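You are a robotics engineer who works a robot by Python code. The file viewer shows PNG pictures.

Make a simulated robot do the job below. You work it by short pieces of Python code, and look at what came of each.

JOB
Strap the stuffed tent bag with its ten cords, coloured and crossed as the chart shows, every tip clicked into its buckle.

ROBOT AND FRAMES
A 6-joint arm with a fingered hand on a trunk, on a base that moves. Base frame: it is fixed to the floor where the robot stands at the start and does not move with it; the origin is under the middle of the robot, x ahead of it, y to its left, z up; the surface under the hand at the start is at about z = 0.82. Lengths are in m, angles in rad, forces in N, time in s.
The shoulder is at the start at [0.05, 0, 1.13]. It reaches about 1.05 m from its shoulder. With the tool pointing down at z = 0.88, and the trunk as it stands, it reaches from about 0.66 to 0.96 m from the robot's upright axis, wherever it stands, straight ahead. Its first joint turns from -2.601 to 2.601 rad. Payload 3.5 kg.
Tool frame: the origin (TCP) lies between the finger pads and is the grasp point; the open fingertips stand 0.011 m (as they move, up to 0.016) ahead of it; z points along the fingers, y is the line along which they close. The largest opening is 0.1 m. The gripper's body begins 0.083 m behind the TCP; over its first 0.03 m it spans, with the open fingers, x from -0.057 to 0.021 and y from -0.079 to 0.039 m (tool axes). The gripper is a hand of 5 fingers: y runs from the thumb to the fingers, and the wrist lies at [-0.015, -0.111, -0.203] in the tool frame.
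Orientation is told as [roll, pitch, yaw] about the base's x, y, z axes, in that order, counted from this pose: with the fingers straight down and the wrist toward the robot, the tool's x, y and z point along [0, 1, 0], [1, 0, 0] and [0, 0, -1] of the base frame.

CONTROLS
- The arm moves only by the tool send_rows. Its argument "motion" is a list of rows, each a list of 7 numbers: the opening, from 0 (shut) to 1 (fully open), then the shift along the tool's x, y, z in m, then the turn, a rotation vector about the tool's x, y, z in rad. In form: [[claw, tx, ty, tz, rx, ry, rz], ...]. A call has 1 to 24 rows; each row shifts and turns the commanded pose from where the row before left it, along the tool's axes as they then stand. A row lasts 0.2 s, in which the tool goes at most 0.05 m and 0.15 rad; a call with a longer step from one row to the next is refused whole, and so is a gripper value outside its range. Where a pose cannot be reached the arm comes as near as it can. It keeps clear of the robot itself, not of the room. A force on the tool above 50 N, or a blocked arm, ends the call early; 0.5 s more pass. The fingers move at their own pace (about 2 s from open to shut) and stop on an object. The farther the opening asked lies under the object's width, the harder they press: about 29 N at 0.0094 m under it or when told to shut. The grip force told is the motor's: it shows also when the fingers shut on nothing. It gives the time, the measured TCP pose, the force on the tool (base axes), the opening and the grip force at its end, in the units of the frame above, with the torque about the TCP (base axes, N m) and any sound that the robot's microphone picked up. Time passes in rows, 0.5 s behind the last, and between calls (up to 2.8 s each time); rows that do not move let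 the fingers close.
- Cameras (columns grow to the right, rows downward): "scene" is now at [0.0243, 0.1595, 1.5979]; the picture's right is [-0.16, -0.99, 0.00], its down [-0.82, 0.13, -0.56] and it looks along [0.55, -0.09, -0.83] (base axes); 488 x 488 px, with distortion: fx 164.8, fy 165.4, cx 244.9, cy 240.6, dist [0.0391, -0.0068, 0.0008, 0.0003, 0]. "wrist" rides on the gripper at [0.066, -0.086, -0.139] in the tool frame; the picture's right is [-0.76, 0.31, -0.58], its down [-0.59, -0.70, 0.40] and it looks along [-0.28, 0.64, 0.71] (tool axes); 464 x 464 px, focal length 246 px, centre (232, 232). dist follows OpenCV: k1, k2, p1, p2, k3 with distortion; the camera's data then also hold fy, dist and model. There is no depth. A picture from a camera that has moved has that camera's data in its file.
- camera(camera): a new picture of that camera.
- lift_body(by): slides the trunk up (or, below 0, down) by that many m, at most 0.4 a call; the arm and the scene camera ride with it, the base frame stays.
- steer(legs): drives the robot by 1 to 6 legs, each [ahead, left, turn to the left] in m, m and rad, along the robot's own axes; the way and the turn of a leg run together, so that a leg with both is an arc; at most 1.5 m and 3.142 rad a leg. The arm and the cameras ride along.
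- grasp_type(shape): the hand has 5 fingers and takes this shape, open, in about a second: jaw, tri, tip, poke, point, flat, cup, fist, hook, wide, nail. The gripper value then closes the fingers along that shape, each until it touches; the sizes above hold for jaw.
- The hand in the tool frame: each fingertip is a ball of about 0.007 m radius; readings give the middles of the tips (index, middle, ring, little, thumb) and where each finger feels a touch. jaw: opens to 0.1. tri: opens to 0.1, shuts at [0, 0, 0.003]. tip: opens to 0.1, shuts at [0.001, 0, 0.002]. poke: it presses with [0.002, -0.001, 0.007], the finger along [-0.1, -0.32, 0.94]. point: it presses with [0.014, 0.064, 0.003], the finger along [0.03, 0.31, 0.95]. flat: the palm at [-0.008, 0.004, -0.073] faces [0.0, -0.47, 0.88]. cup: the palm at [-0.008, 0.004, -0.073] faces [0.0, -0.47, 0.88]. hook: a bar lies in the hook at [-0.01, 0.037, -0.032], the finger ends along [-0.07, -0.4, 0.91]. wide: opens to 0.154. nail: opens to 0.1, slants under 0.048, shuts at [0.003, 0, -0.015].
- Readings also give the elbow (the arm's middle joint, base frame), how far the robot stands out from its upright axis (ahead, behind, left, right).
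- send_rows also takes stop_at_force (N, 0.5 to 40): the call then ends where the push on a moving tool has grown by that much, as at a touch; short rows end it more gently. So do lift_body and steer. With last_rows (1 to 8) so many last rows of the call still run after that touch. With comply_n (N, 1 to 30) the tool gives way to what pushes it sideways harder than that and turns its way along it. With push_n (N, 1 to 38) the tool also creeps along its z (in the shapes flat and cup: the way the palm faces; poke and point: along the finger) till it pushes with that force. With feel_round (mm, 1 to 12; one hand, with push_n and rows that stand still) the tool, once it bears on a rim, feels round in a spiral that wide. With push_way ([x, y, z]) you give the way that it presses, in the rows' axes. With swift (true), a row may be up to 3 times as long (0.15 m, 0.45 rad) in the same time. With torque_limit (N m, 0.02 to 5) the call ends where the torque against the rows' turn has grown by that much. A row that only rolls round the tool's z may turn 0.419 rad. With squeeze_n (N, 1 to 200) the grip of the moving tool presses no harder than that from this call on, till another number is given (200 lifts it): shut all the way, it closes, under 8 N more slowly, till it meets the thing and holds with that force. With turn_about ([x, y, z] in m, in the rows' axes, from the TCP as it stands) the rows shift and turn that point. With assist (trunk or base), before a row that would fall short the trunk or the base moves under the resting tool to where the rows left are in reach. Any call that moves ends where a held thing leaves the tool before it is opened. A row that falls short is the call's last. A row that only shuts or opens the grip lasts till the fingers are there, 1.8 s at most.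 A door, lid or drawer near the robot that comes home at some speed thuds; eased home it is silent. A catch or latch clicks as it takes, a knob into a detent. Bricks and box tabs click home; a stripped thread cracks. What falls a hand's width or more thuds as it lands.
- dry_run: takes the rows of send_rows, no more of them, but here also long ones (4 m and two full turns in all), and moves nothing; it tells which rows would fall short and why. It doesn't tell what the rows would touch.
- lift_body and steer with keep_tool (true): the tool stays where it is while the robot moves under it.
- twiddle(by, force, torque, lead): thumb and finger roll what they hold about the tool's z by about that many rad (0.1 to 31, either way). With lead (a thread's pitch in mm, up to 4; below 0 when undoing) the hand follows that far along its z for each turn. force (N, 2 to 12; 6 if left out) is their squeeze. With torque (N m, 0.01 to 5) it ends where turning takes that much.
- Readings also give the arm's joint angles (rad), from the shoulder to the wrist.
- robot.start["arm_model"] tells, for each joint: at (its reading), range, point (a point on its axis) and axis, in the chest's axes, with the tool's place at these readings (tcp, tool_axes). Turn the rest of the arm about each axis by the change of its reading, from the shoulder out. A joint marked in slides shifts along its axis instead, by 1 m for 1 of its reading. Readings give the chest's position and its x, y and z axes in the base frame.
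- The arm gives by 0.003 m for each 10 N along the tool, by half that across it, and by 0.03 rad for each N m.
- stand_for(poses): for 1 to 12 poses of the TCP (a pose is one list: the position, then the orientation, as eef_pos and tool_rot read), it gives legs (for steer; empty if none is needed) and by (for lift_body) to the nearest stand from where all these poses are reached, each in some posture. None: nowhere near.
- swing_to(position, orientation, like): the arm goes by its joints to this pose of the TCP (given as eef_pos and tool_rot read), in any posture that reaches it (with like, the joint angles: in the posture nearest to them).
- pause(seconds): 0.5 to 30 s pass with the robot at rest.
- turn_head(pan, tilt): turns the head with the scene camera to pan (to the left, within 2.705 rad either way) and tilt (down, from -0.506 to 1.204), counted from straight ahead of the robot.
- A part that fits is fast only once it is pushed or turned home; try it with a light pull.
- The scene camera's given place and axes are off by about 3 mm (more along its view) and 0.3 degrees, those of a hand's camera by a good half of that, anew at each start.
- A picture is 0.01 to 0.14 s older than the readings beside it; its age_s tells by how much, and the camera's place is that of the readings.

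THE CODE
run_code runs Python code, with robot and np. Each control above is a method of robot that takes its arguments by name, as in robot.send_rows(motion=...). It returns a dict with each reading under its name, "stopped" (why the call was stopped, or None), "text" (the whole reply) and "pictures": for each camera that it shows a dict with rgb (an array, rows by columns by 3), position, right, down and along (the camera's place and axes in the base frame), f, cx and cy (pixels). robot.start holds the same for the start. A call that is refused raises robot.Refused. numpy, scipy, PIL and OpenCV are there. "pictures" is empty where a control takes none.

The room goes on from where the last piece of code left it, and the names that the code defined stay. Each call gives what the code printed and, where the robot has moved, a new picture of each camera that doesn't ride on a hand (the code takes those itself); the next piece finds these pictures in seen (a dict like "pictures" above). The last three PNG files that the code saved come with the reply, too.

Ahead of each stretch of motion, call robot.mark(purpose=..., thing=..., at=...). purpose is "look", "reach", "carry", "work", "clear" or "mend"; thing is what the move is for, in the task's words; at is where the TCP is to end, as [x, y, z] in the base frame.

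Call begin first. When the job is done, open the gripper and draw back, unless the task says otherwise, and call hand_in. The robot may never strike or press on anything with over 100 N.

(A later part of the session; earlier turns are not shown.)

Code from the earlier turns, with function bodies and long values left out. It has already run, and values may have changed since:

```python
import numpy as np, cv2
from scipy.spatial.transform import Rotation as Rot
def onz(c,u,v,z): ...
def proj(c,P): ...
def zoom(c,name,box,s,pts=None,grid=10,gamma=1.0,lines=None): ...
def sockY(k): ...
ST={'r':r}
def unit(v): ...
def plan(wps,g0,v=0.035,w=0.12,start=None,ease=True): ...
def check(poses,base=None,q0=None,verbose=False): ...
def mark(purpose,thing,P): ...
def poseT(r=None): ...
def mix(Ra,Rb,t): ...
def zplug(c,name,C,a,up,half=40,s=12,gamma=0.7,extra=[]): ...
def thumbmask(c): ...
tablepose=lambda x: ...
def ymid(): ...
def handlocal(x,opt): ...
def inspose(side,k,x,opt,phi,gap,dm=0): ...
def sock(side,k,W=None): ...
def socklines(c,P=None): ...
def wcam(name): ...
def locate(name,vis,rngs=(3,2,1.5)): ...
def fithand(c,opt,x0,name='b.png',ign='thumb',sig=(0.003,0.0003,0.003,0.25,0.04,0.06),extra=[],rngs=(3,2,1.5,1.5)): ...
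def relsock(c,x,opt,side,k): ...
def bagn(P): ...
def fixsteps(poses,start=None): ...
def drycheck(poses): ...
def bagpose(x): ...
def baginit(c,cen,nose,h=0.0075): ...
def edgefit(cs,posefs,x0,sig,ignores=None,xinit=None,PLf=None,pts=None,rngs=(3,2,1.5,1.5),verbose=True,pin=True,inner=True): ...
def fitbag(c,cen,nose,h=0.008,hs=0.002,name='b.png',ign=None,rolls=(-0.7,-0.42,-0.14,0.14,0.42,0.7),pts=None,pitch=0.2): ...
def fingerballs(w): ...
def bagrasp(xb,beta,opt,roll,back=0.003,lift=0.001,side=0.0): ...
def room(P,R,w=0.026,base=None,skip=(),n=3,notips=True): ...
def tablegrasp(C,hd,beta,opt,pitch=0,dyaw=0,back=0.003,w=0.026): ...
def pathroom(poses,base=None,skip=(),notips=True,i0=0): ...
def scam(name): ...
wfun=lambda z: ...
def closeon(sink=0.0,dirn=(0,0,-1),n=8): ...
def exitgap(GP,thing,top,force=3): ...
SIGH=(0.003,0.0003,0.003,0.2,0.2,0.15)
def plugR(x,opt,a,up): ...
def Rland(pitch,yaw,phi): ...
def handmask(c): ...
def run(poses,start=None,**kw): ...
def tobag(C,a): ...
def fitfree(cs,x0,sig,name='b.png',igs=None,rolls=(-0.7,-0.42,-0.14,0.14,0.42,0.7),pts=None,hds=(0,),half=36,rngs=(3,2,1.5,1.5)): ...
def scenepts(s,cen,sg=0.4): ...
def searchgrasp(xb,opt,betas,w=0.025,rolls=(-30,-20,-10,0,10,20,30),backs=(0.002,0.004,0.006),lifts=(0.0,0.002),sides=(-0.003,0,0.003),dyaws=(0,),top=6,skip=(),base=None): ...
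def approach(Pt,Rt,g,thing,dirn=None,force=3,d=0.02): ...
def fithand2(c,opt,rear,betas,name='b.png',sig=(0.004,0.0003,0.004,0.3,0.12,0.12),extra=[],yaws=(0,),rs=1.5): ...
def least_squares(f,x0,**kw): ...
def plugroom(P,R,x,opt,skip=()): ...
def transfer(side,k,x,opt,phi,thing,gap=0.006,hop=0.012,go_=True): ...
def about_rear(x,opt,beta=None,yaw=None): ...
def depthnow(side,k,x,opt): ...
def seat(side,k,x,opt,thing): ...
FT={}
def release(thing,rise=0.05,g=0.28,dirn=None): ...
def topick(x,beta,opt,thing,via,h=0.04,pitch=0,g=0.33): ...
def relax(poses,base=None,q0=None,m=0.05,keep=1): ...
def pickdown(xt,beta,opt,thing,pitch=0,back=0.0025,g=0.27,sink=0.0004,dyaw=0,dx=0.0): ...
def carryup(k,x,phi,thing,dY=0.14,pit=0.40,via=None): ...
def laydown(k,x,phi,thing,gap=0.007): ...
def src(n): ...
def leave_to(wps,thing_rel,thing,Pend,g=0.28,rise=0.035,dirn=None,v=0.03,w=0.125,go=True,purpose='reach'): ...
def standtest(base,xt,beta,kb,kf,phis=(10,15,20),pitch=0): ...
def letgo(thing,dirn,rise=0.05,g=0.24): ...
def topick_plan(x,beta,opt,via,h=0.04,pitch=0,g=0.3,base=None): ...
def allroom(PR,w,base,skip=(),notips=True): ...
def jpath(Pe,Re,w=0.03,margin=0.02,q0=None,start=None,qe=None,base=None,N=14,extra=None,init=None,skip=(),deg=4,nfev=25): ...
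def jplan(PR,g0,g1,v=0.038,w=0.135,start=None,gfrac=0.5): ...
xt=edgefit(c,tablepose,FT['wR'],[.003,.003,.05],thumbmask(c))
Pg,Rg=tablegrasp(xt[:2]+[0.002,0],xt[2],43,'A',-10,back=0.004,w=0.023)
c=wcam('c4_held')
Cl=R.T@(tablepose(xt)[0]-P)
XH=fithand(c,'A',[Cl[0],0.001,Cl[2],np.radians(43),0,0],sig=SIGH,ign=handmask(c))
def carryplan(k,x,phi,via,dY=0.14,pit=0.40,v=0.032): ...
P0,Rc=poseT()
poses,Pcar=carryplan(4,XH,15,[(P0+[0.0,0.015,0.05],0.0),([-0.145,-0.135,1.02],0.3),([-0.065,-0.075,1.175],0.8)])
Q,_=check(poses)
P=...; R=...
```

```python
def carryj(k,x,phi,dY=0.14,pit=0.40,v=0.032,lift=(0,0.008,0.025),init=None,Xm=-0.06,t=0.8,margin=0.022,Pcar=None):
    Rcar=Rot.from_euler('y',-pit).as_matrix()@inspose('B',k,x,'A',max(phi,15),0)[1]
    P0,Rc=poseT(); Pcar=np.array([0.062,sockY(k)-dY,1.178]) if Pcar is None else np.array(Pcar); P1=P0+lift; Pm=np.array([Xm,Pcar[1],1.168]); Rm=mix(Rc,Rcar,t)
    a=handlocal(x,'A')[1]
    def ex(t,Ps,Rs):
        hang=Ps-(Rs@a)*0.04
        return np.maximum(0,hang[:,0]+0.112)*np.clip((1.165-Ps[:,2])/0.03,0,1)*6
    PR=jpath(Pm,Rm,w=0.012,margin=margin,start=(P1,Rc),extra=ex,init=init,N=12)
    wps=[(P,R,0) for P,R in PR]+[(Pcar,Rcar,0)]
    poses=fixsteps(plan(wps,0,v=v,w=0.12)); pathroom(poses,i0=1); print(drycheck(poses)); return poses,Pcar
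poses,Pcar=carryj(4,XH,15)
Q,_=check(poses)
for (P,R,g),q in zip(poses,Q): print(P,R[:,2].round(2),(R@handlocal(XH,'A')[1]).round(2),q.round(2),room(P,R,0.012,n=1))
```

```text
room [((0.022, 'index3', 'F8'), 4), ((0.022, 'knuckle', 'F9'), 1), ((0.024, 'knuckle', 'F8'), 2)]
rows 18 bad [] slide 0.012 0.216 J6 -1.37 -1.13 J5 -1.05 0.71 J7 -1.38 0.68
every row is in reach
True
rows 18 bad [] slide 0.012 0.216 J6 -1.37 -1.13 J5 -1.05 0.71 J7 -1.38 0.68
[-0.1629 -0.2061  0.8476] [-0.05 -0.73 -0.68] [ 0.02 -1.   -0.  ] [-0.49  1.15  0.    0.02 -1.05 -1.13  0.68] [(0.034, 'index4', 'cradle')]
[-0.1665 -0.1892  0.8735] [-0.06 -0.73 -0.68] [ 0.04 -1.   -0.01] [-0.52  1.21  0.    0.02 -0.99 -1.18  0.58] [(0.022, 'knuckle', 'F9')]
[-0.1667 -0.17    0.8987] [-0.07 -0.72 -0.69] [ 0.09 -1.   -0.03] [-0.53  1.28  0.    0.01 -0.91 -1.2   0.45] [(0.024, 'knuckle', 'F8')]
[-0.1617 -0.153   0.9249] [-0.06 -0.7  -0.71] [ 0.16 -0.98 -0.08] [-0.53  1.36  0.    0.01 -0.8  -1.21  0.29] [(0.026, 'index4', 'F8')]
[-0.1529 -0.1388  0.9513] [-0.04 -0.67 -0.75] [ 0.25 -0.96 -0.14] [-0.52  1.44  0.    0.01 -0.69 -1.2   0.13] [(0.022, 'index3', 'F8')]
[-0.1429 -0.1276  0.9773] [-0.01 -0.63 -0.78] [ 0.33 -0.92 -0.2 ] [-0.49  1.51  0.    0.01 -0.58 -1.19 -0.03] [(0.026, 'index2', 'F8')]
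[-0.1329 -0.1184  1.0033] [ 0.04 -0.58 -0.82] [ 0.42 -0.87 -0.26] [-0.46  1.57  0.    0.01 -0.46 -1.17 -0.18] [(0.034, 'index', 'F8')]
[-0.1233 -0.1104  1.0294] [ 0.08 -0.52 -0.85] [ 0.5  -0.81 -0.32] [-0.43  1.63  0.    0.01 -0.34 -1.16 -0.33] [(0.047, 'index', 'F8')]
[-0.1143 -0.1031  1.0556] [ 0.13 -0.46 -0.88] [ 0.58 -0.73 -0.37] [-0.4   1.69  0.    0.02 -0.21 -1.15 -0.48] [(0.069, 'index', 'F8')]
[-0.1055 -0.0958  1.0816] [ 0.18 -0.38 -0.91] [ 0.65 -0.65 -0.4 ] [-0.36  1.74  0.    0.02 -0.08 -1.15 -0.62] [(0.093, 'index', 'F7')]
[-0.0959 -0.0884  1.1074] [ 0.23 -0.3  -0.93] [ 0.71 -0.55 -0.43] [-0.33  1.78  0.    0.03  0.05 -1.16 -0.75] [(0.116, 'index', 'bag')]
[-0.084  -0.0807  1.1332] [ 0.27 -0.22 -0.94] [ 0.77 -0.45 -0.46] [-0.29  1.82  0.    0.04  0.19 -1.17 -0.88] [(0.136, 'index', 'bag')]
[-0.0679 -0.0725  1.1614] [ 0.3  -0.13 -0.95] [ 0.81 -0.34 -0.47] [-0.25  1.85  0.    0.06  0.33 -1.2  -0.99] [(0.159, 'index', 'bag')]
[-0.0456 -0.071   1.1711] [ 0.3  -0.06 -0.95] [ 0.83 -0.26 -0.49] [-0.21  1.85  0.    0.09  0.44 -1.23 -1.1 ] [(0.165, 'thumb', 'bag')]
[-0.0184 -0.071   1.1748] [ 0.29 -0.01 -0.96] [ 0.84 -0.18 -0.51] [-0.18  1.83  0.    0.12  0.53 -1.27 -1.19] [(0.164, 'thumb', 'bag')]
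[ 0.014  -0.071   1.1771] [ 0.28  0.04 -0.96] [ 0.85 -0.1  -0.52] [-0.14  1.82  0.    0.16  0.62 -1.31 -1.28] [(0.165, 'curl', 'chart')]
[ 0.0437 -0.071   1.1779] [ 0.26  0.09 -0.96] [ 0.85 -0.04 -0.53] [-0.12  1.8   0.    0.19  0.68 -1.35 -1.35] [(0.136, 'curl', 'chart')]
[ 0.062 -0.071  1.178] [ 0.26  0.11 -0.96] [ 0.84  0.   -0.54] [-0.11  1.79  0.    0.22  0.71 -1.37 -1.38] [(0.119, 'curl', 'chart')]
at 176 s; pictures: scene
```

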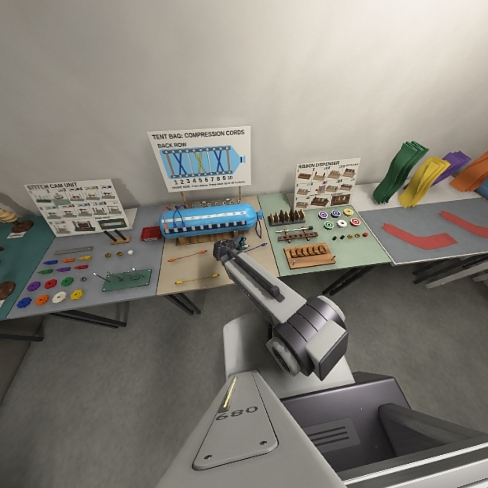

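```python
mark('carry','white cord',Pcar); r=run(poses)
c=wcam('c4_up'); zoom(c,'a.png',(0,0,464,464),2)
XH=fithand(c,'A',XH,sig=SIGH,ign=handmask(c))
s=scam('s4_up'); zoom(s,'c.png',(150,140,270,260),8,gamma=0.8)
```

```text
>> touch: [[0.0008, 0.0083, 0.0019], -, -, -, [-0.0007, -0.0046, 0.0019]]
t 180.5 P [ 0.0641 -0.0724  1.1767] z [ 0.25  0.11 -0.96] y [0.12 0.98 0.14] F(T) [-0.3 -0.3 -0.3] w 0.0034 gf 29.1 q [-0.11, 1.79, 0.0, 0.22, 0.71, -1.37, -1.38]
c4_up camTCP [ 0.0651 -0.0718  1.1776] minus reading [0.001  0.0006 0.0009] [ 0.0029 -0.0024 -0.0012]
efit [-0.0007  0.0018  0.0056  0.7422  0.0411 -0.2083] +- [0.0007 0.0003 0.0008 0.0351 0.0767 0.078 ] cost 6.9 n 20
angles [ 42.5262   2.353  -11.9339] nose(tool) [-0.0165  0.0028  0.0229]
at 182 s; pictures: scene, a.png, b.png, c.png
```

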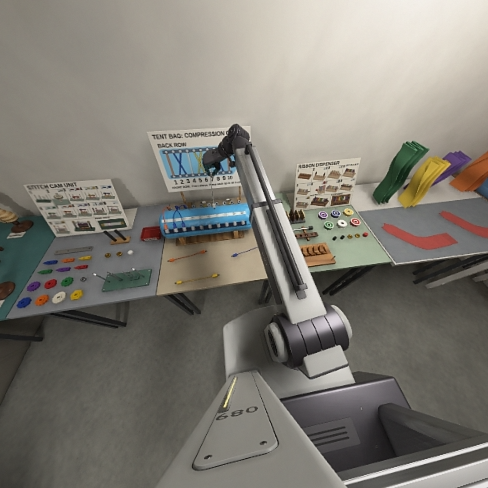

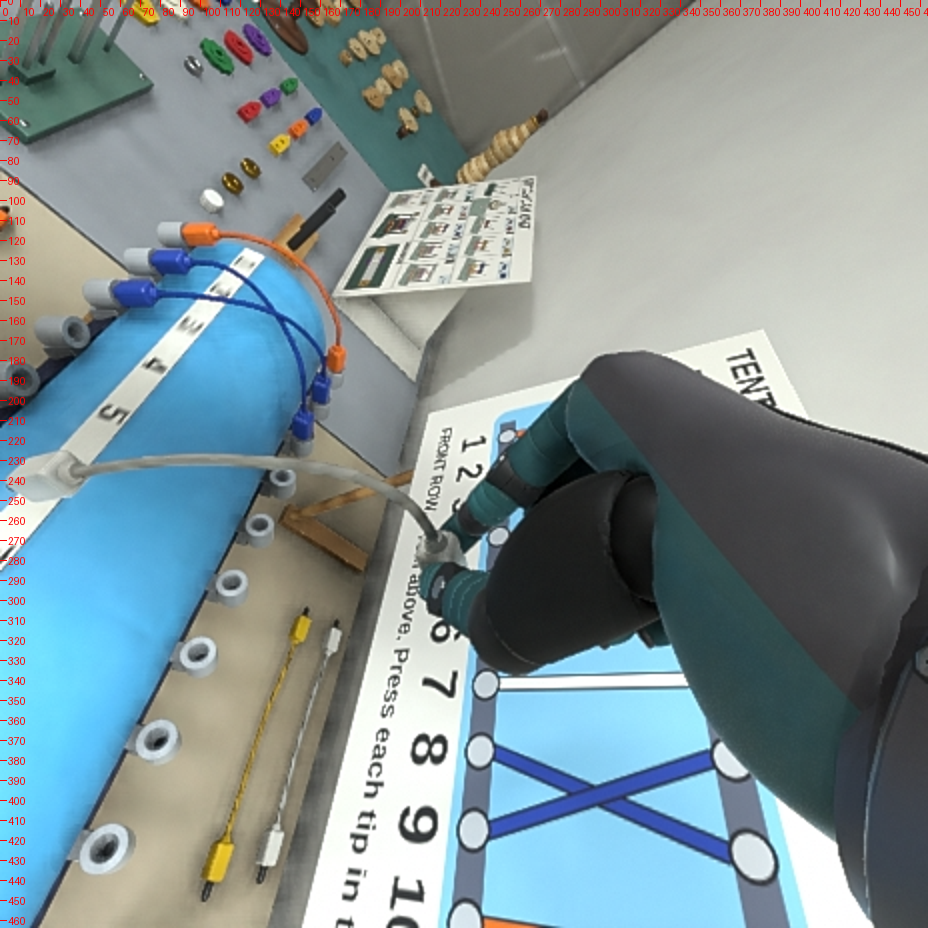

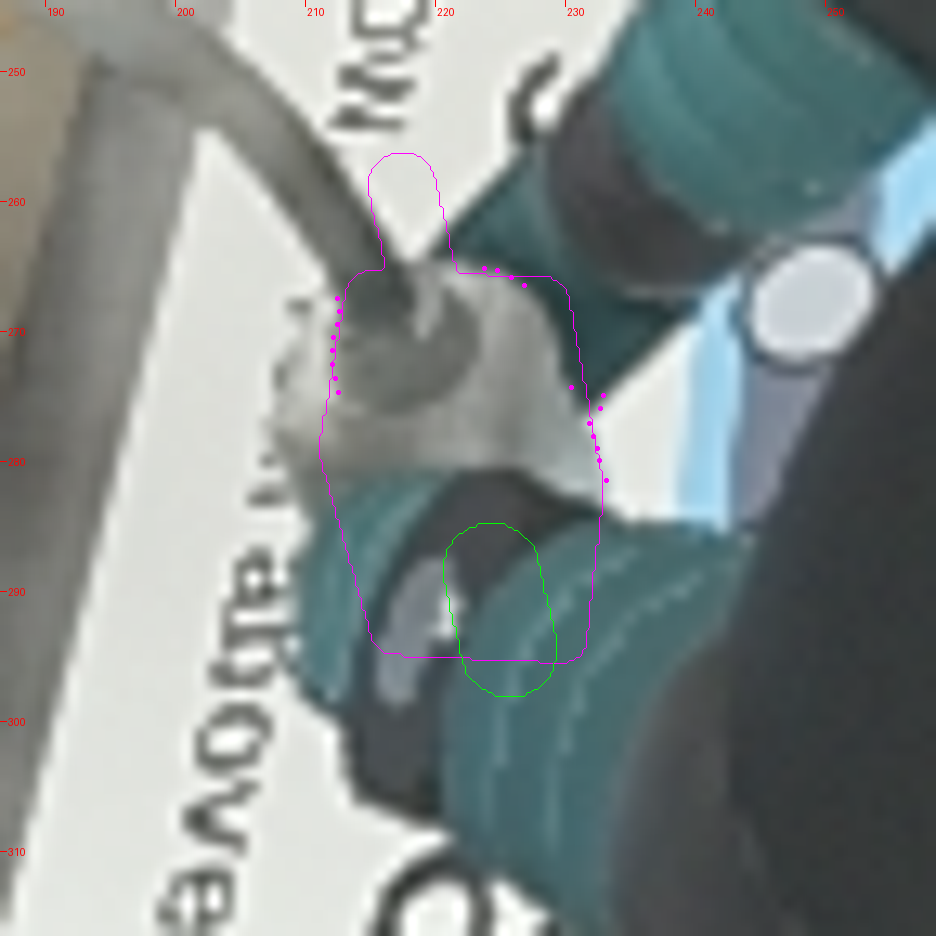

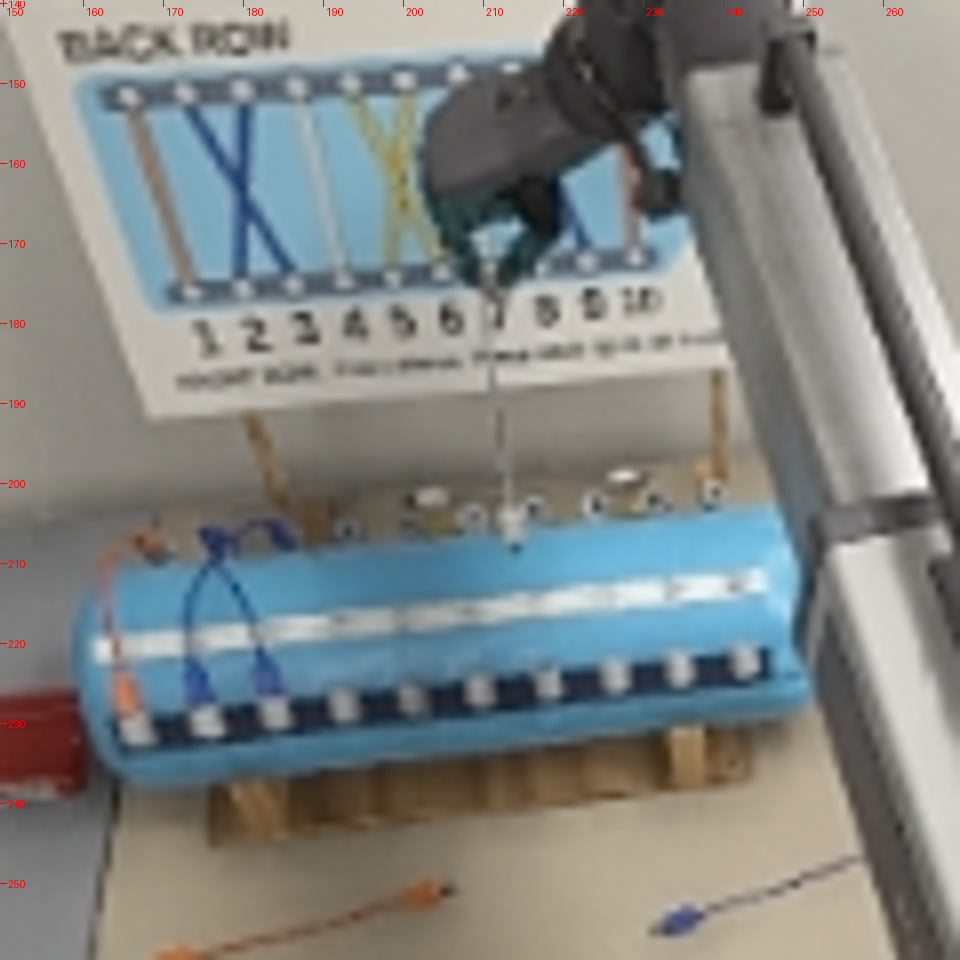

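```python
print(ST['r']['fingertips'],ymid())
zoom(c,'a.png',(190,250,250,310),16,gamma=0.9)
x2=fithand2(c,'A',np.array([217.8,273.0]),[42,48,55,62],yaws=(-6,0,6))
```

```text
[[0.0011, 0.0103, 0.0028], [-0.0074, -0.0153, -0.048], [-0.023, -0.02, -0.0542], [-0.0322, -0.017, -0.0628], [-0.0002, -0.0073, 0.0018]] 0.00185
   -6.3 [0.0012 0.0019 0.0059] [47.1  4.6  2.6]
   -5.2 [0.0015 0.0019 0.0056] [46.3  6.2  2.2]
   -5.0 [0.0011 0.0019 0.0059] [47.3  4.7  1. ]
efit [0.0015 0.0019 0.0056 0.8054 0.1219 0.0096] +- [0.0009 0.0003 0.0008 0.0634 0.0861 0.0412] cost 7.3 n 29
angles [46.1486  6.9819  0.549 ] nose(tool) [-0.0153  0.0047  0.0217]
at 182 s; pictures: a.png, b.png
```

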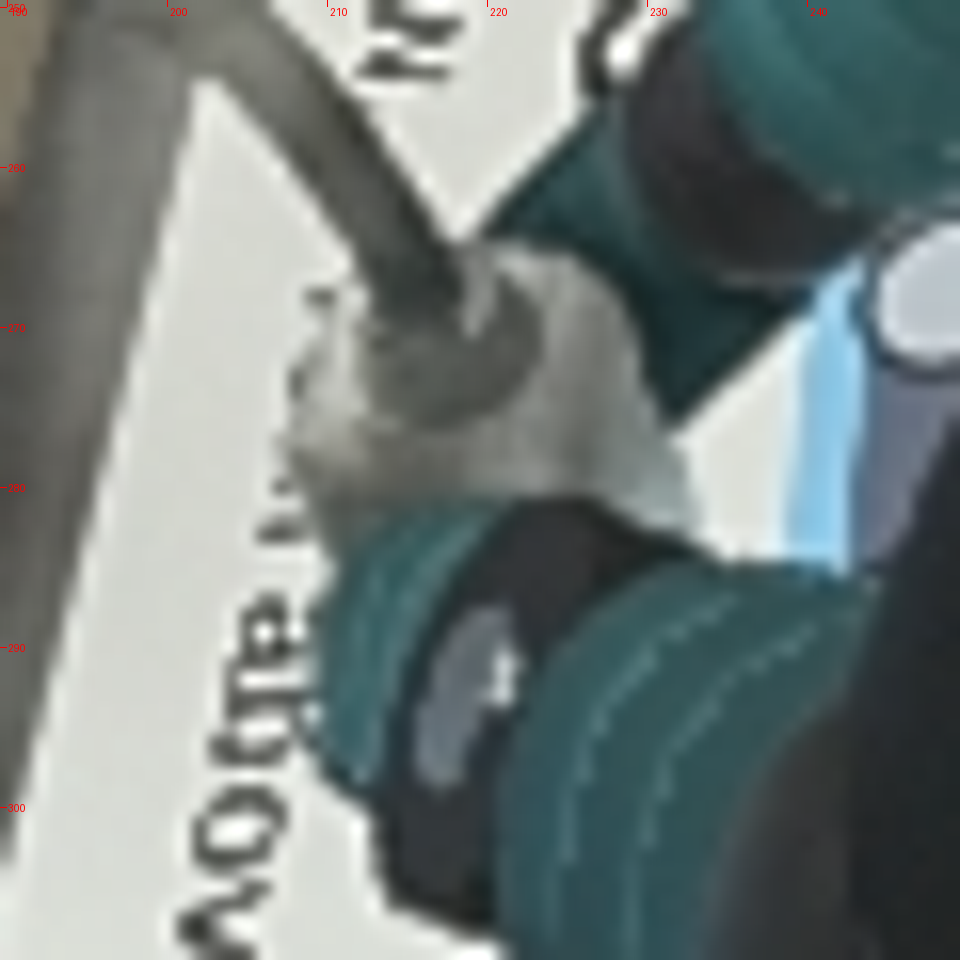

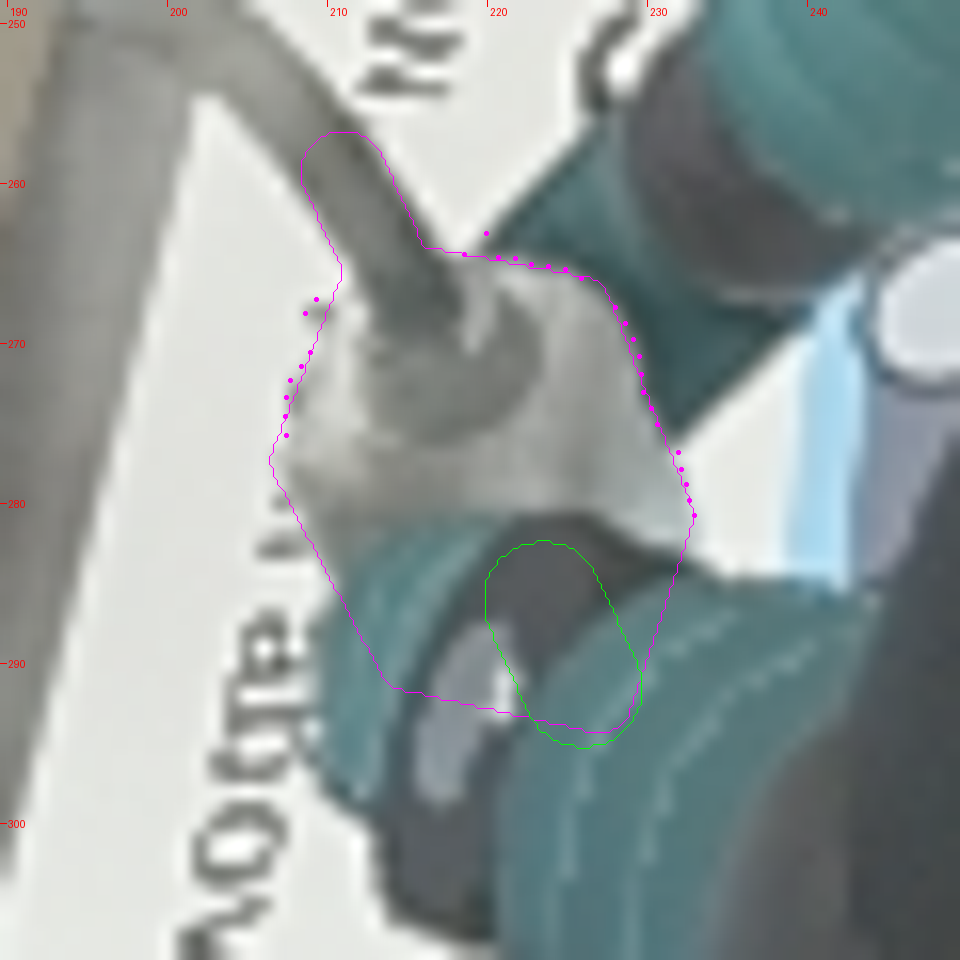

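```python
XH=x2.copy(); XH[4]=np.radians(5)
def laydown(k,x,phi,thing,gap=0.007,go=True,**kw):
    m,d=sock('B',k); Pi,Ri=inspose('B',k,x,'A',phi,gap); P0,Rc=poseT(); Y0=P0[1]; sg=np.sign(m[1]-Y0)
    wps=[([0.074,Y0+0.004*sg,1.135],mix(Rc,Ri,0.15),0),([0.068,Y0+(m[1]-Y0)*0.43,1.075],mix(Rc,Ri,0.55),0),(Pi-d*0.026+[0.006,-0.006*sg,0.004],Ri,0),(Pi,Ri,0)]
    poses=fixsteps(relax(plan(wps,0,v=0.017))); cl=pathroom(poses,notips=False); print([plugroom(P,R,x,'A') for P,R,g in poses[-6:]])
    if drycheck(poses) and go and cl>0.002:
        mark('carry',thing,Pi); return run(poses,**kw)
r=laydown(4,XH,14,'white cord',squeeze_n=20)
c=wcam('c4_lay'); zoom(c,'a.png',(0,0,464,464),2,lines=socklines(c)); print(r['fingertips'])
```

```text
room [((0.009, 'thumb', 'bag'), 15), ((0.013, 'thumb', 'bag'), 14), ((0.022, 'thumb', 'bag'), 13)]
[(0.0502, 'bag'), (0.0405, 'bag'), (0.0305, 'bag'), (0.0207, 'bag'), (0.0145, 'bag'), (0.007, 'B4')]
rows 16 bad [] slide 0.222 0.304 J6 -1.4 -1.36 J5 0.7 0.72 J7 -1.38 -1.04
every row is in reach
  >> touch: [[0.002, 0.0085, 0.0032], -, -, -, [0.0003, -0.0051, 0.0022]]
t 185.9 P [0.0602 0.0636 0.9988] z [-0.19  0.1  -0.98] y [0.25 0.97 0.05] F(T) [-0.1  0.7 -0.5] w 0.0036 gf 19.8 q [-0.27, 1.54, 0.0, 0.3, 0.71, -1.37, -1.05]
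c4_lay camTCP [0.0613 0.0641 0.9998] minus reading [0.0012 0.0005 0.001 ] [0.0022 0.0008 0.0009]
[[0.0013, 0.0109, 0.0031], [-0.0074, -0.0153, -0.048], [-0.023, -0.02, -0.0542], [-0.0322, -0.017, -0.0628], [-0.0012, -0.0073, 0.0025]]
at 186 s; pictures: scene, a.png
```

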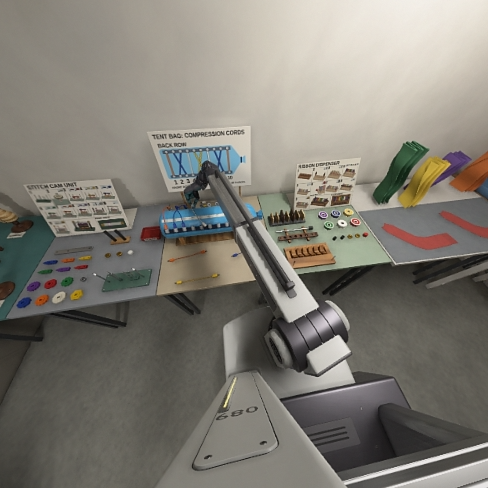

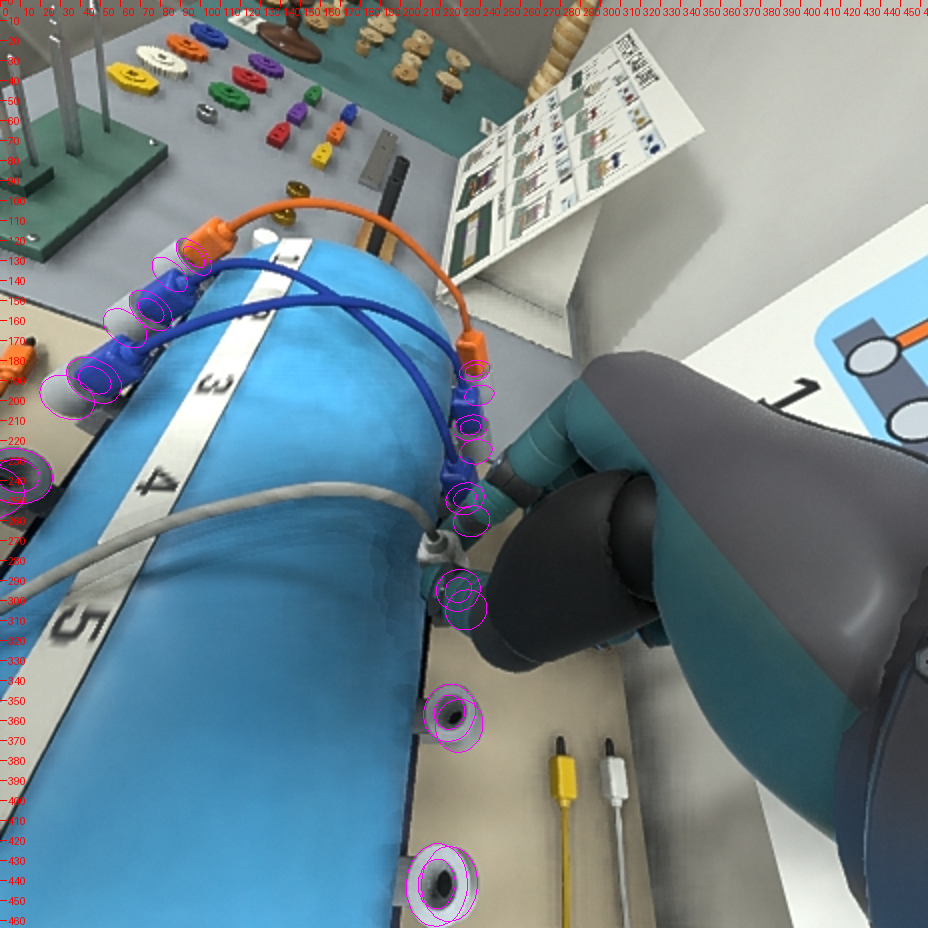

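```python
c=locate('c4_lay',['B5','B6','F4'])
zoom(c,'a.png',(190,250,250,310),16,gamma=0.7)
x2=fithand2(c,'A',np.array([217.8,273.0]),[42,48,55],yaws=(-6,0,6),extra=socklines(c)); relsock(c,x2,'A','B',4)
```

```text
locate [-0.     -0.     -0.001  -0.0002 -0.      0.0005] n 128 med 0.15
   -7.3 [0.0006 0.0017 0.0051] [49.7  5.1 -4.8]
   -7.3 [0.0006 0.0017 0.0051] [49.6  5.2 -4.7]
   -7.2 [0.0007 0.0018 0.0051] [49.3  5.5 -4.7]
efit [ 0.0006  0.0017  0.0051  0.8668  0.088  -0.0841] +- [0.0007 0.0003 0.0006 0.0587 0.0697 0.035 ] cost 4.8 n 30
angles [49.663   5.0422 -4.8184] nose(tool) [-0.0172  0.0038  0.0203]
nose: depth -0.0046 radial 0.0005 lateral(Y) -0.0025; axis err radial 3.3 lateral -1.1 deg
at 186 s; pictures: a.png, b.png
```

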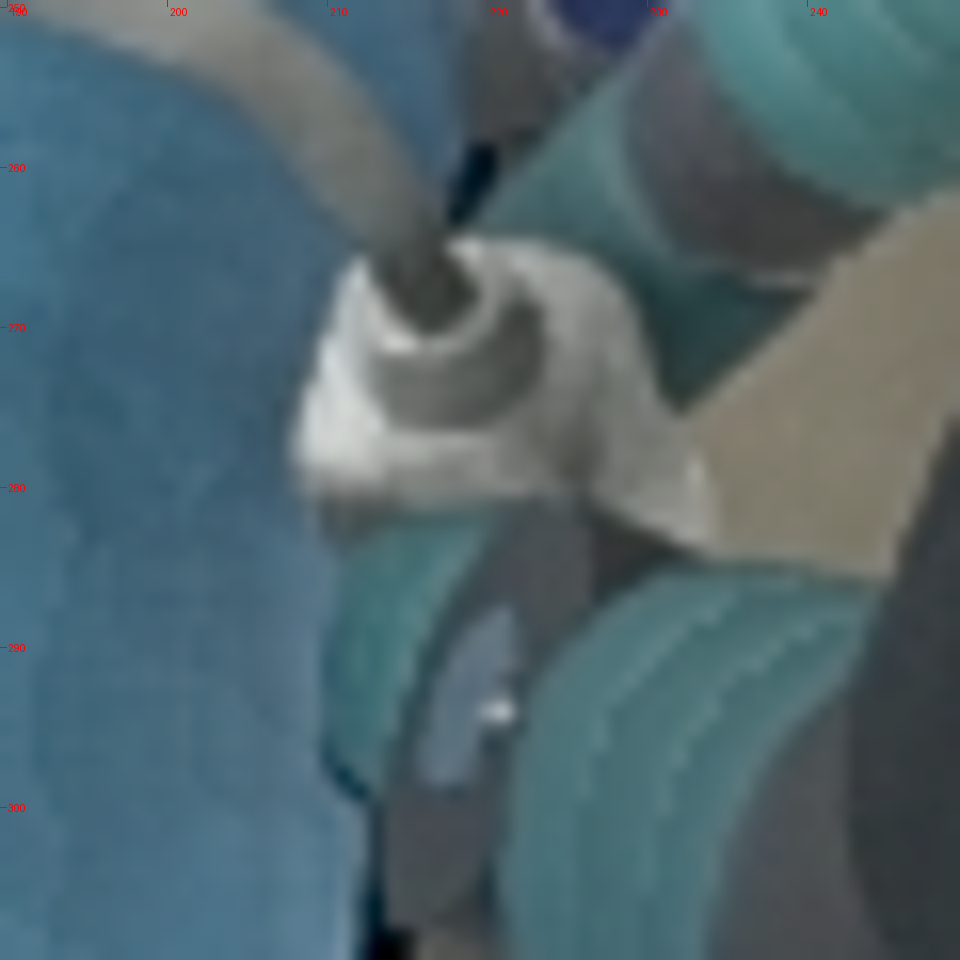

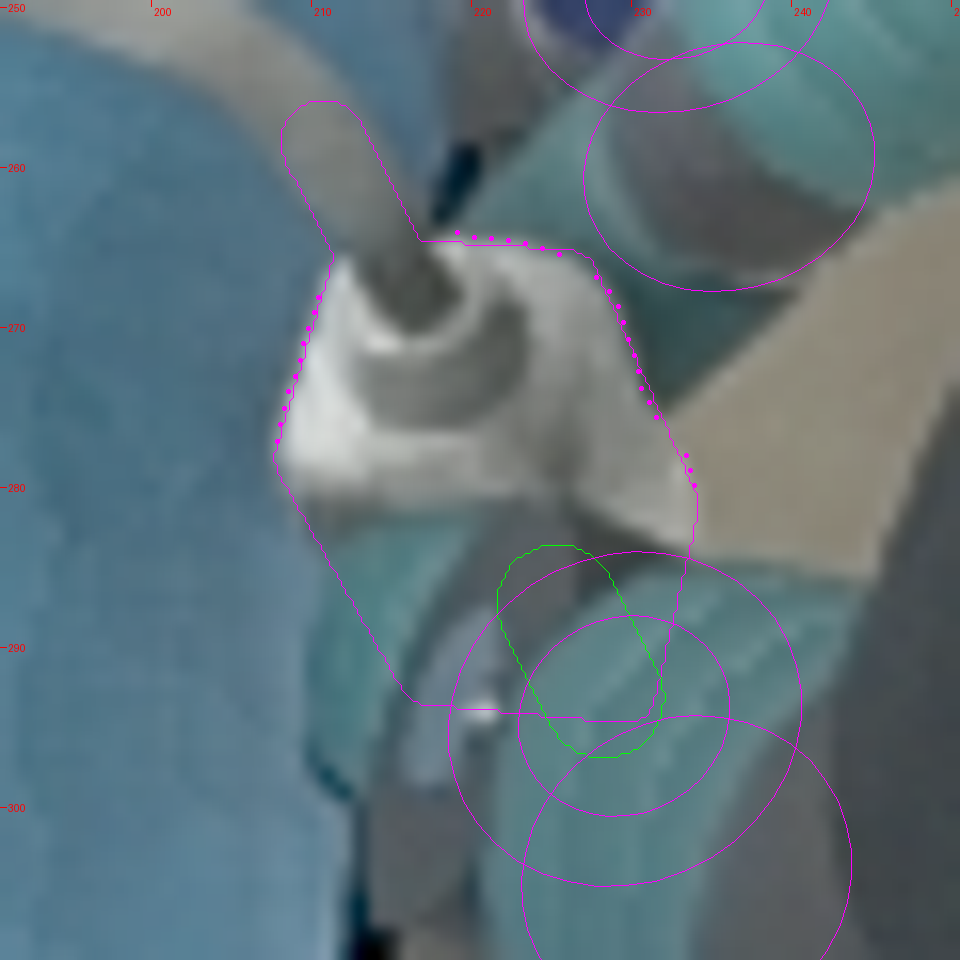

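```python
XH=x2.copy()
r=seat('B',4,XH,'A','white cord')
c=wcam('c4_in'); zoom(c,'a.png',(130,200,330,400),5,gamma=0.7)
s=scam('s4_free'); u,v=np.round(proj(s,np.array([sock('F',5)[0]]))[0]).astype(int); zoom(s,'b.png',(u-30,v-30,u+30,v+30),16,gamma=0.9)
```

```text
rows 4 bad [] slide 0.304 0.31 J6 -1.37 -1.36 J5 0.71 0.72 J7 -1.06 -1.05
  >> touch: [[0.0009, 0.0093, 0.0028], -, -, -, [0.0014, -0.0048, 0.0025]]
t 187.0 P [0.0673 0.0674 0.9905] z [-0.19  0.11 -0.98] y [0.24 0.97 0.06] F(T) [-1.   1.7  3.9] w 0.0036 gf 20.1 q [-0.27, 1.53, 0.0, 0.31, 0.72, -1.36, -1.06]
depth 0.0057
  >> touch: [[0.0004, 0.009, 0.0026], -, -, -, [0.0013, -0.0047, 0.0026]]
  >> heard: snap
t 188.9 P [0.0714 0.0669 0.9852] z [-0.2   0.11 -0.97] y [0.24 0.97 0.06] F(T) [-5.1  0.7 11.7] w 0.0038 gf 20.0 q [-0.27, 1.53, 0.0, 0.31, 0.72, -1.36, -1.07]
depth 0.0124
c4_in camTCP [0.071  0.0672 0.9854] minus reading [-0.0004  0.0003  0.0002] [ 0.0007  0.0005 -0.0029]
at 189 s; pictures: scene, a.png, b.png
```

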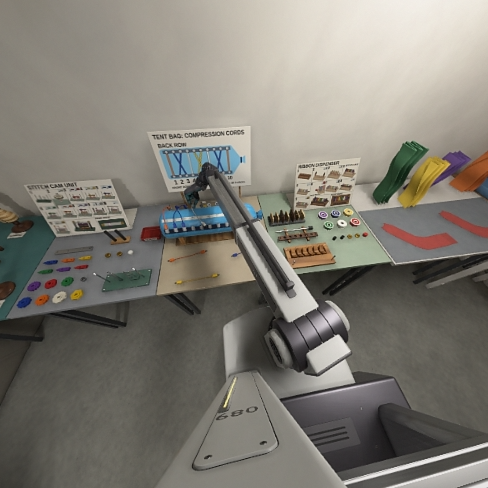

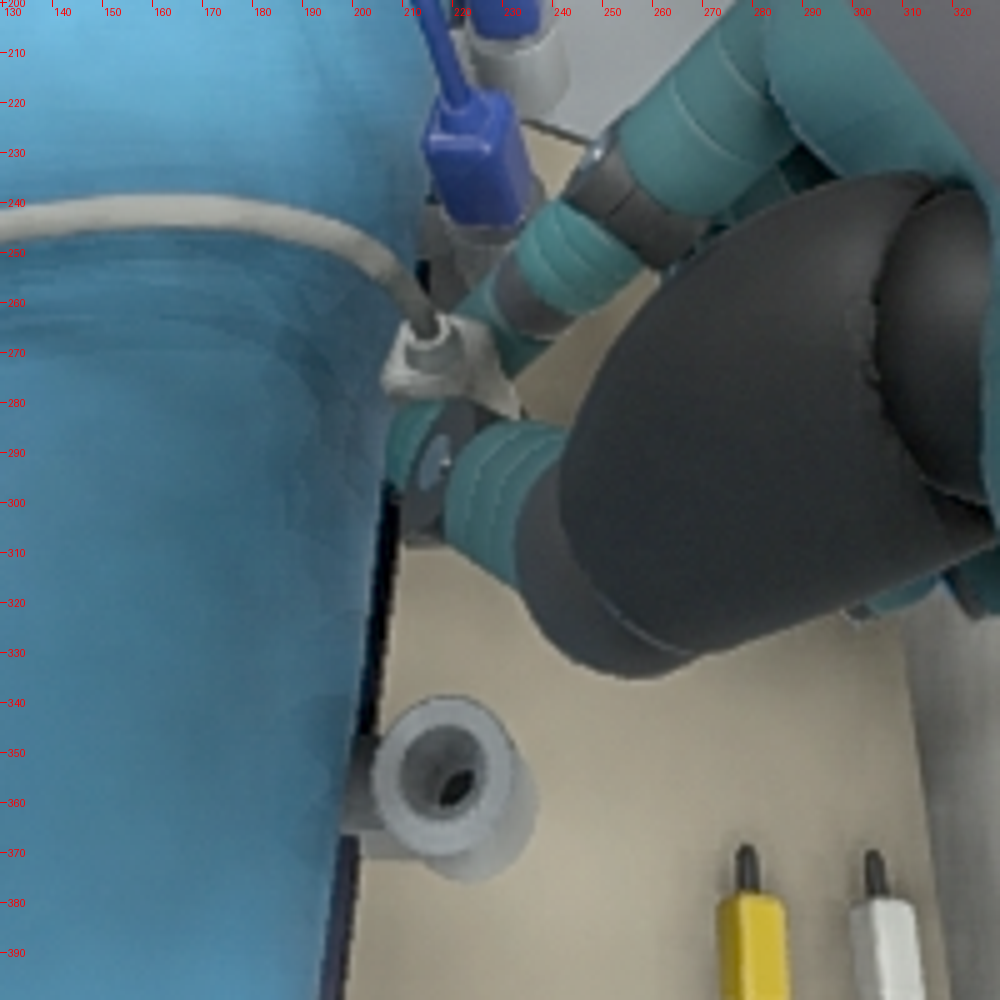

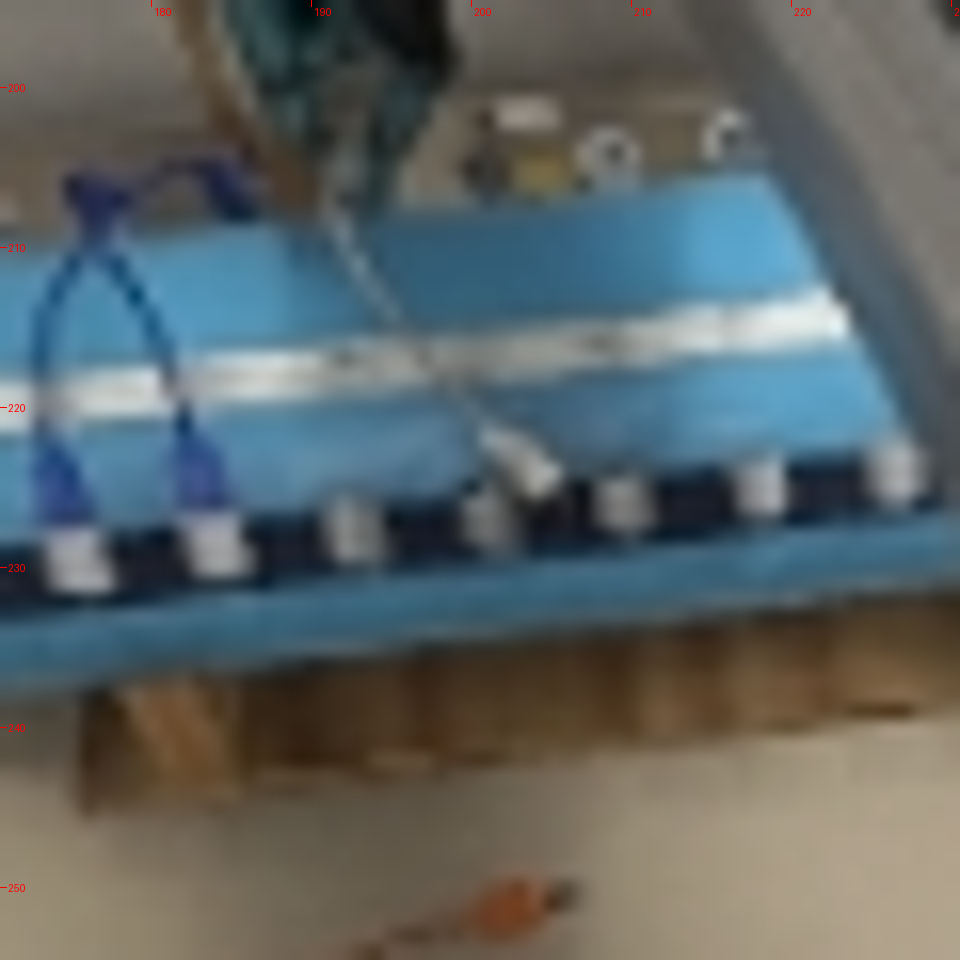

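```python
scen=np.array([203.3,223.6]); xb=baginit(s,scen,(205.5,226.4),0.011); print(bagpose(xb))
Pg,Rg=bagrasp(xb,68,'B',-3,0.005,0.001); Rg=Rot.from_rotvec(bagn(Pg)*np.radians(-6)).as_matrix()@Rg; dirn=unit(-Rg[:,2]+bagn(Pg)); Pp=Pg+dirn*0.04+[0,-0.003,0]; P0,Rc=poseT()
Ym=lambda t:P0[1]+(Pp[1]-P0[1])*t
wps=[([0.03,Ym(0.35),1.075],mix(Rc,Rg,0.35),0.28),([-0.05,Ym(0.85),1.06],mix(Rc,Rg,0.85),0.28),(Pp,Rg,0.28)]
r=leave_to(wps,'white cord','white cord',Pg,g=0.24)
c=wcam('c4_pre2'); c=locate('c4_pre2',['F4','F5','F6','F7']); zplug(c,'a.png',*bagpose(xb),extra=socklines(c))
```

```text
(array([-0.0721,  0.0099,  0.9731]), array([-0.5423, -0.4801, -0.6895]), array([-0.786 ,  0.    ,  0.6182]))
room [((0.022, 'index', 'F5'), 11), ((0.03, 'index', 'F5'), 10), ((0.043, 'index', 'plugB4'), 2)]
rows 12 bad [] slide 0.075 0.316 J6 -1.42 -1.18 J5 0.37 0.72 J7 -1.73 -1.06
every row is in reach
  >> mean force: [-0.47, -0.09, 0.65]
t 191.9 P [0.0708 0.0657 0.9867] z [-0.19  0.11 -0.98] y [0.24 0.97 0.06] F(T) [-0.2 -0.3  0.9] w 0.0224 gf 0.0 q [-0.27, 1.53, 0.0, 0.31, 0.72, -1.36, -1.07]
t 194.7 P [-0.097   0.0119  1.0121] z [ 0.5  -0.1  -0.86] y [-0.28  0.92 -0.27] F(T) [ 0.4 -0.5  0.1] w 0.0245 gf 0.1 q [-0.4, 1.6, 0.0, 0.07, 0.38, -1.18, -1.73]
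c4_pre2 camTCP [-0.0969  0.0134  1.011 ] minus reading [ 0.0001  0.0015 -0.0011] [-0.0006  0.0029  0.0018]
locate [ 0.0003 -0.0006  0.0001 -0.0001 -0.0002 -0.0007] n 87 med 0.25
at 195 s; pictures: scene, a.png
```

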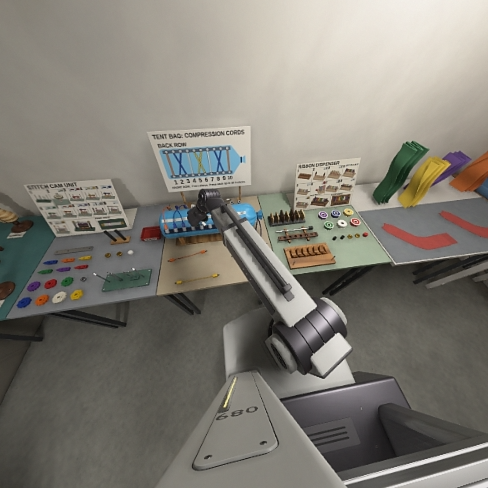

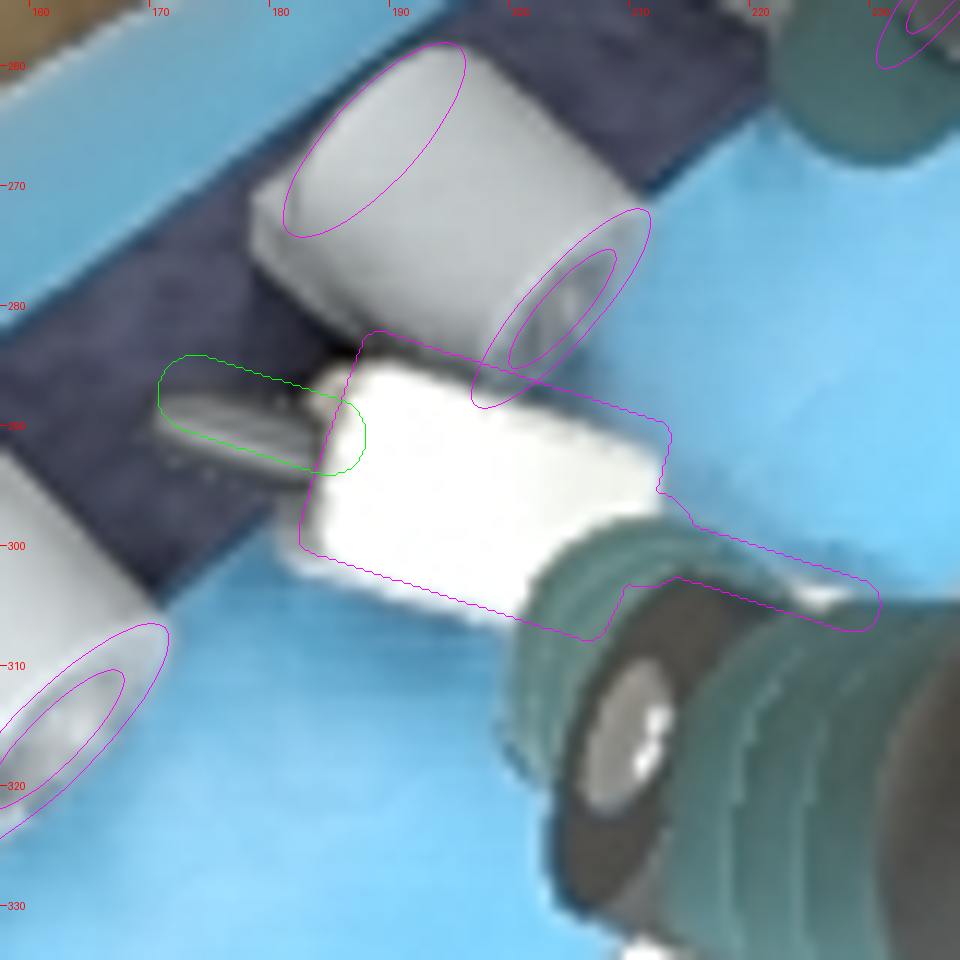

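```python
xb=fitbag(c,(196,296),(171,290),h=0.010,hs=0.003,pts=scenepts(s,scen,0.6),pitch=0.25)
out=searchgrasp(xb,'B',[68],w=0.025,rolls=(-20,-12,-5,0,6),backs=(0.004,0.005,0.006),lifts=(0,0.001),sides=(-0.0035,-0.002,0),dyaws=(-6,0),top=6)
```

```text
roll0 -0.7 -> [-0.9126  0.0079  0.0106 -2.5438  0.1208 -0.7517] 4.1 43
 roll0 -0.42 -> [-0.9121  0.0079  0.0102 -2.6402 -0.0669 -0.1852] 3.8 43
 roll0 -0.14 -> [-0.9121  0.0079  0.0102 -2.6399 -0.0658 -0.1849] 3.7 43
 roll0 0.14 -> [-0.9121  0.0079  0.0102 -2.6394 -0.0645 -0.1848] 3.7 43
 roll0 0.42 -> [-0.9137  0.008   0.0104 -2.6182 -0.0195 -0.7523] 4.0 44
 roll0 0.7 -> [-0.9129  0.008   0.0105 -2.5437  0.1211 -0.7534] 4.0 42
efit [-0.9154  0.0082  0.0098 -2.6189 -0.0205 -0.7607] +- [0.0097 0.0012 0.0029 0.0358 0.0714 0.0445] cost 3.3 n 43
C [-0.0718  0.0082  0.9716] a [-0.5117 -0.4991 -0.6993] up [-0.3722 -0.6048  0.7041] deg [ -52.4 -150.1   -1.2  -43.6] h 0.0098
(np.float64(-7.55), 68, -6, -12, 32, 0.006, 0, -0.0035, -0.0047, 'thumb', 'bag') [-0.33  1.53  0.    0.11  0.54 -1.21 -1.96]
(np.float64(-7.66), 68, -6, -12, 32, 0.006, 0.001, -0.0035, -0.0045, 'index', 'F5') [-0.33  1.53  0.    0.11  0.54 -1.22 -1.96]
(np.float64(-7.9), 68, -6, -5, 39, 0.006, 0, -0.0035, -0.0047, 'index', 'F5') [-0.37  1.54  0.    0.1   0.42 -1.14 -1.84]
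(np.float64(-7.91), 68, -6, 6, 40, 0.006, 0, -0.0035, -0.0046, 'index', 'F5') [-0.44  1.54  0.    0.09  0.2  -1.05 -1.62]
(np.float64(-8.06), 68, -6, -12, 32, 0.006, 0, -0.002, -0.0054, 'index', 'F5') [-0.33  1.53  0.    0.11  0.54 -1.21 -1.96]
(np.float64(-8.11), 68, -6, -12, 32, 0.005, 0, -0.0035, -0.0055, 'index', 'F5') [-0.33  1.53  0.    0.11  0.54 -1.21 -1.97]
at 195 s; pictures: b.png
```

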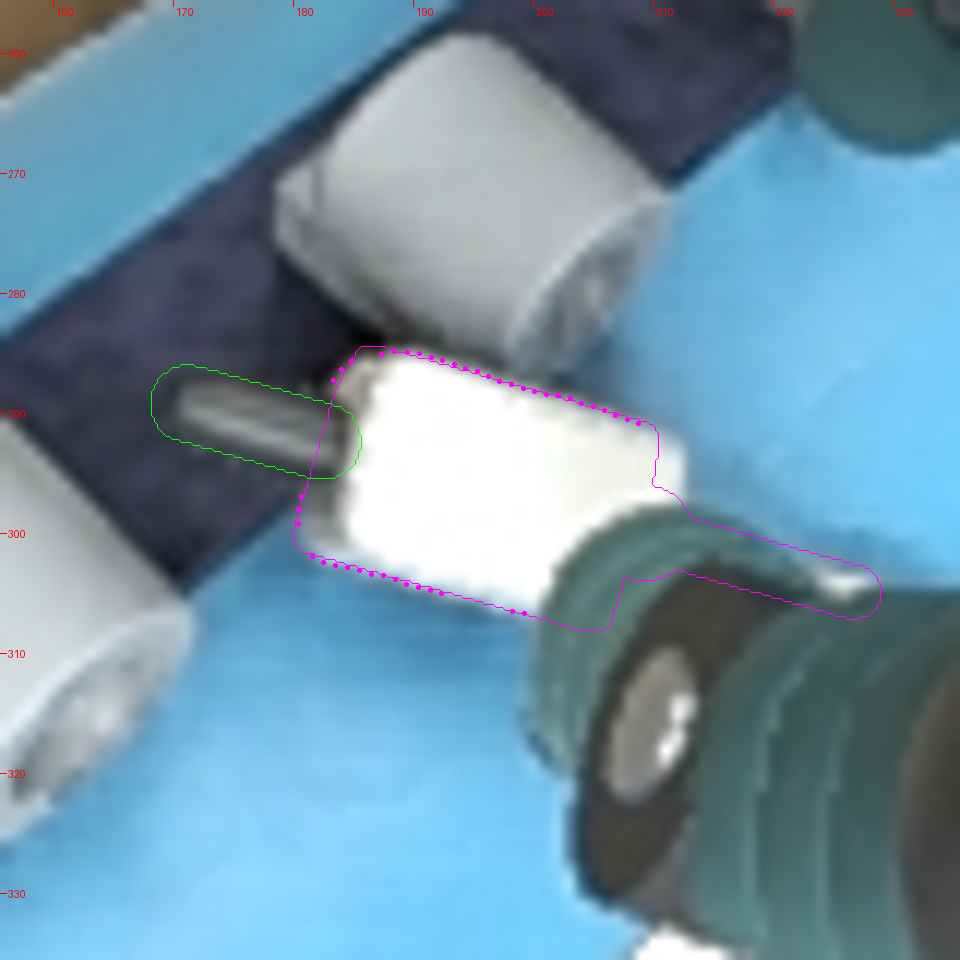

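```python
xb[0]+=0.005
for w in (0.021,0.025):
    print(w); out=searchgrasp(xb,'B',[68,85],w=w,rolls=(-30,-22,-15,-8,0),backs=(0.005,0.0065,0.008),lifts=(0,0.0015,0.003),sides=(-0.004,-0.002,0,0.002),dyaws=(-16,-8,0),top=6)
```

```text
0.021
(np.float64(-3.21), 85, -16, 0, 44, 0.008, 0.003, -0.004, 0.0021, 'index', 'F5') [-0.39  1.46  0.    0.03  0.53 -0.71 -1.96]
(np.float64(-3.36), 68, -16, 0, 44, 0.008, 0.0015, -0.004, 0.0014, 'index', 'F5') [-0.37  1.53  0.    0.08  0.43 -1.   -1.7 ]
(np.float64(-3.44), 85, -16, 0, 44, 0.008, 0.0015, -0.004, 0.0013, 'index', 'bag') [-0.38  1.46  0.    0.03  0.53 -0.71 -1.96]
(np.float64(-3.48), 85, -16, 0, 44, 0.008, 0.0015, -0.002, 0.0011, 'index', 'F5') [-0.39  1.45  0.    0.03  0.53 -0.7  -1.96]
(np.float64(-3.61), 85, -16, 0, 44, 0.0065, 0.0015, -0.004, 0.0008, 'index', 'F5') [-0.38  1.45  0.    0.03  0.53 -0.71 -1.96]
(np.float64(-3.76), 68, -16, 0, 44, 0.008, 0.003, -0.004, 0.0015, 'index', 'F5') [-0.37  1.53  0.    0.08  0.43 -1.01 -1.69]
0.025
(np.float64(-3.47), 85, -16, 0, 44, 0.008, 0.0015, -0.004, 0.0013, 'index', 'bag') [-0.38  1.46  0.    0.03  0.53 -0.71 -1.96]
(np.float64(-3.55), 85, -16, 0, 44, 0.008, 0.003, -0.004, 0.0017, 'index', 'F5') [-0.39  1.46  0.    0.03  0.53 -0.71 -1.96]
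(np.float64(-3.84), 68, -16, 0, 44, 0.008, 0.0015, -0.004, 0.0009, 'index', 'F5') [-0.37  1.53  0.    0.08  0.43 -1.   -1.7 ]
(np.float64(-3.96), 85, -16, 0, 44, 0.008, 0.0015, -0.002, 0.0006, 'index', 'F5') [-0.39  1.45  0.    0.03  0.53 -0.7  -1.96]
(np.float64(-4.09), 85, -16, 0, 44, 0.0065, 0.0015, -0.004, 0.0003, 'index', 'F5') [-0.38  1.45  0.    0.03  0.53 -0.71 -1.96]
(np.float64(-4.18), 85, -16, 0, 44, 0.008, 0, 0, -0.0003, 'index', 'bag') [-0.39  1.45  0.    0.03  0.53 -0.7  -1.95]
at 195 s; pictures: none, as the robot has not moved
```

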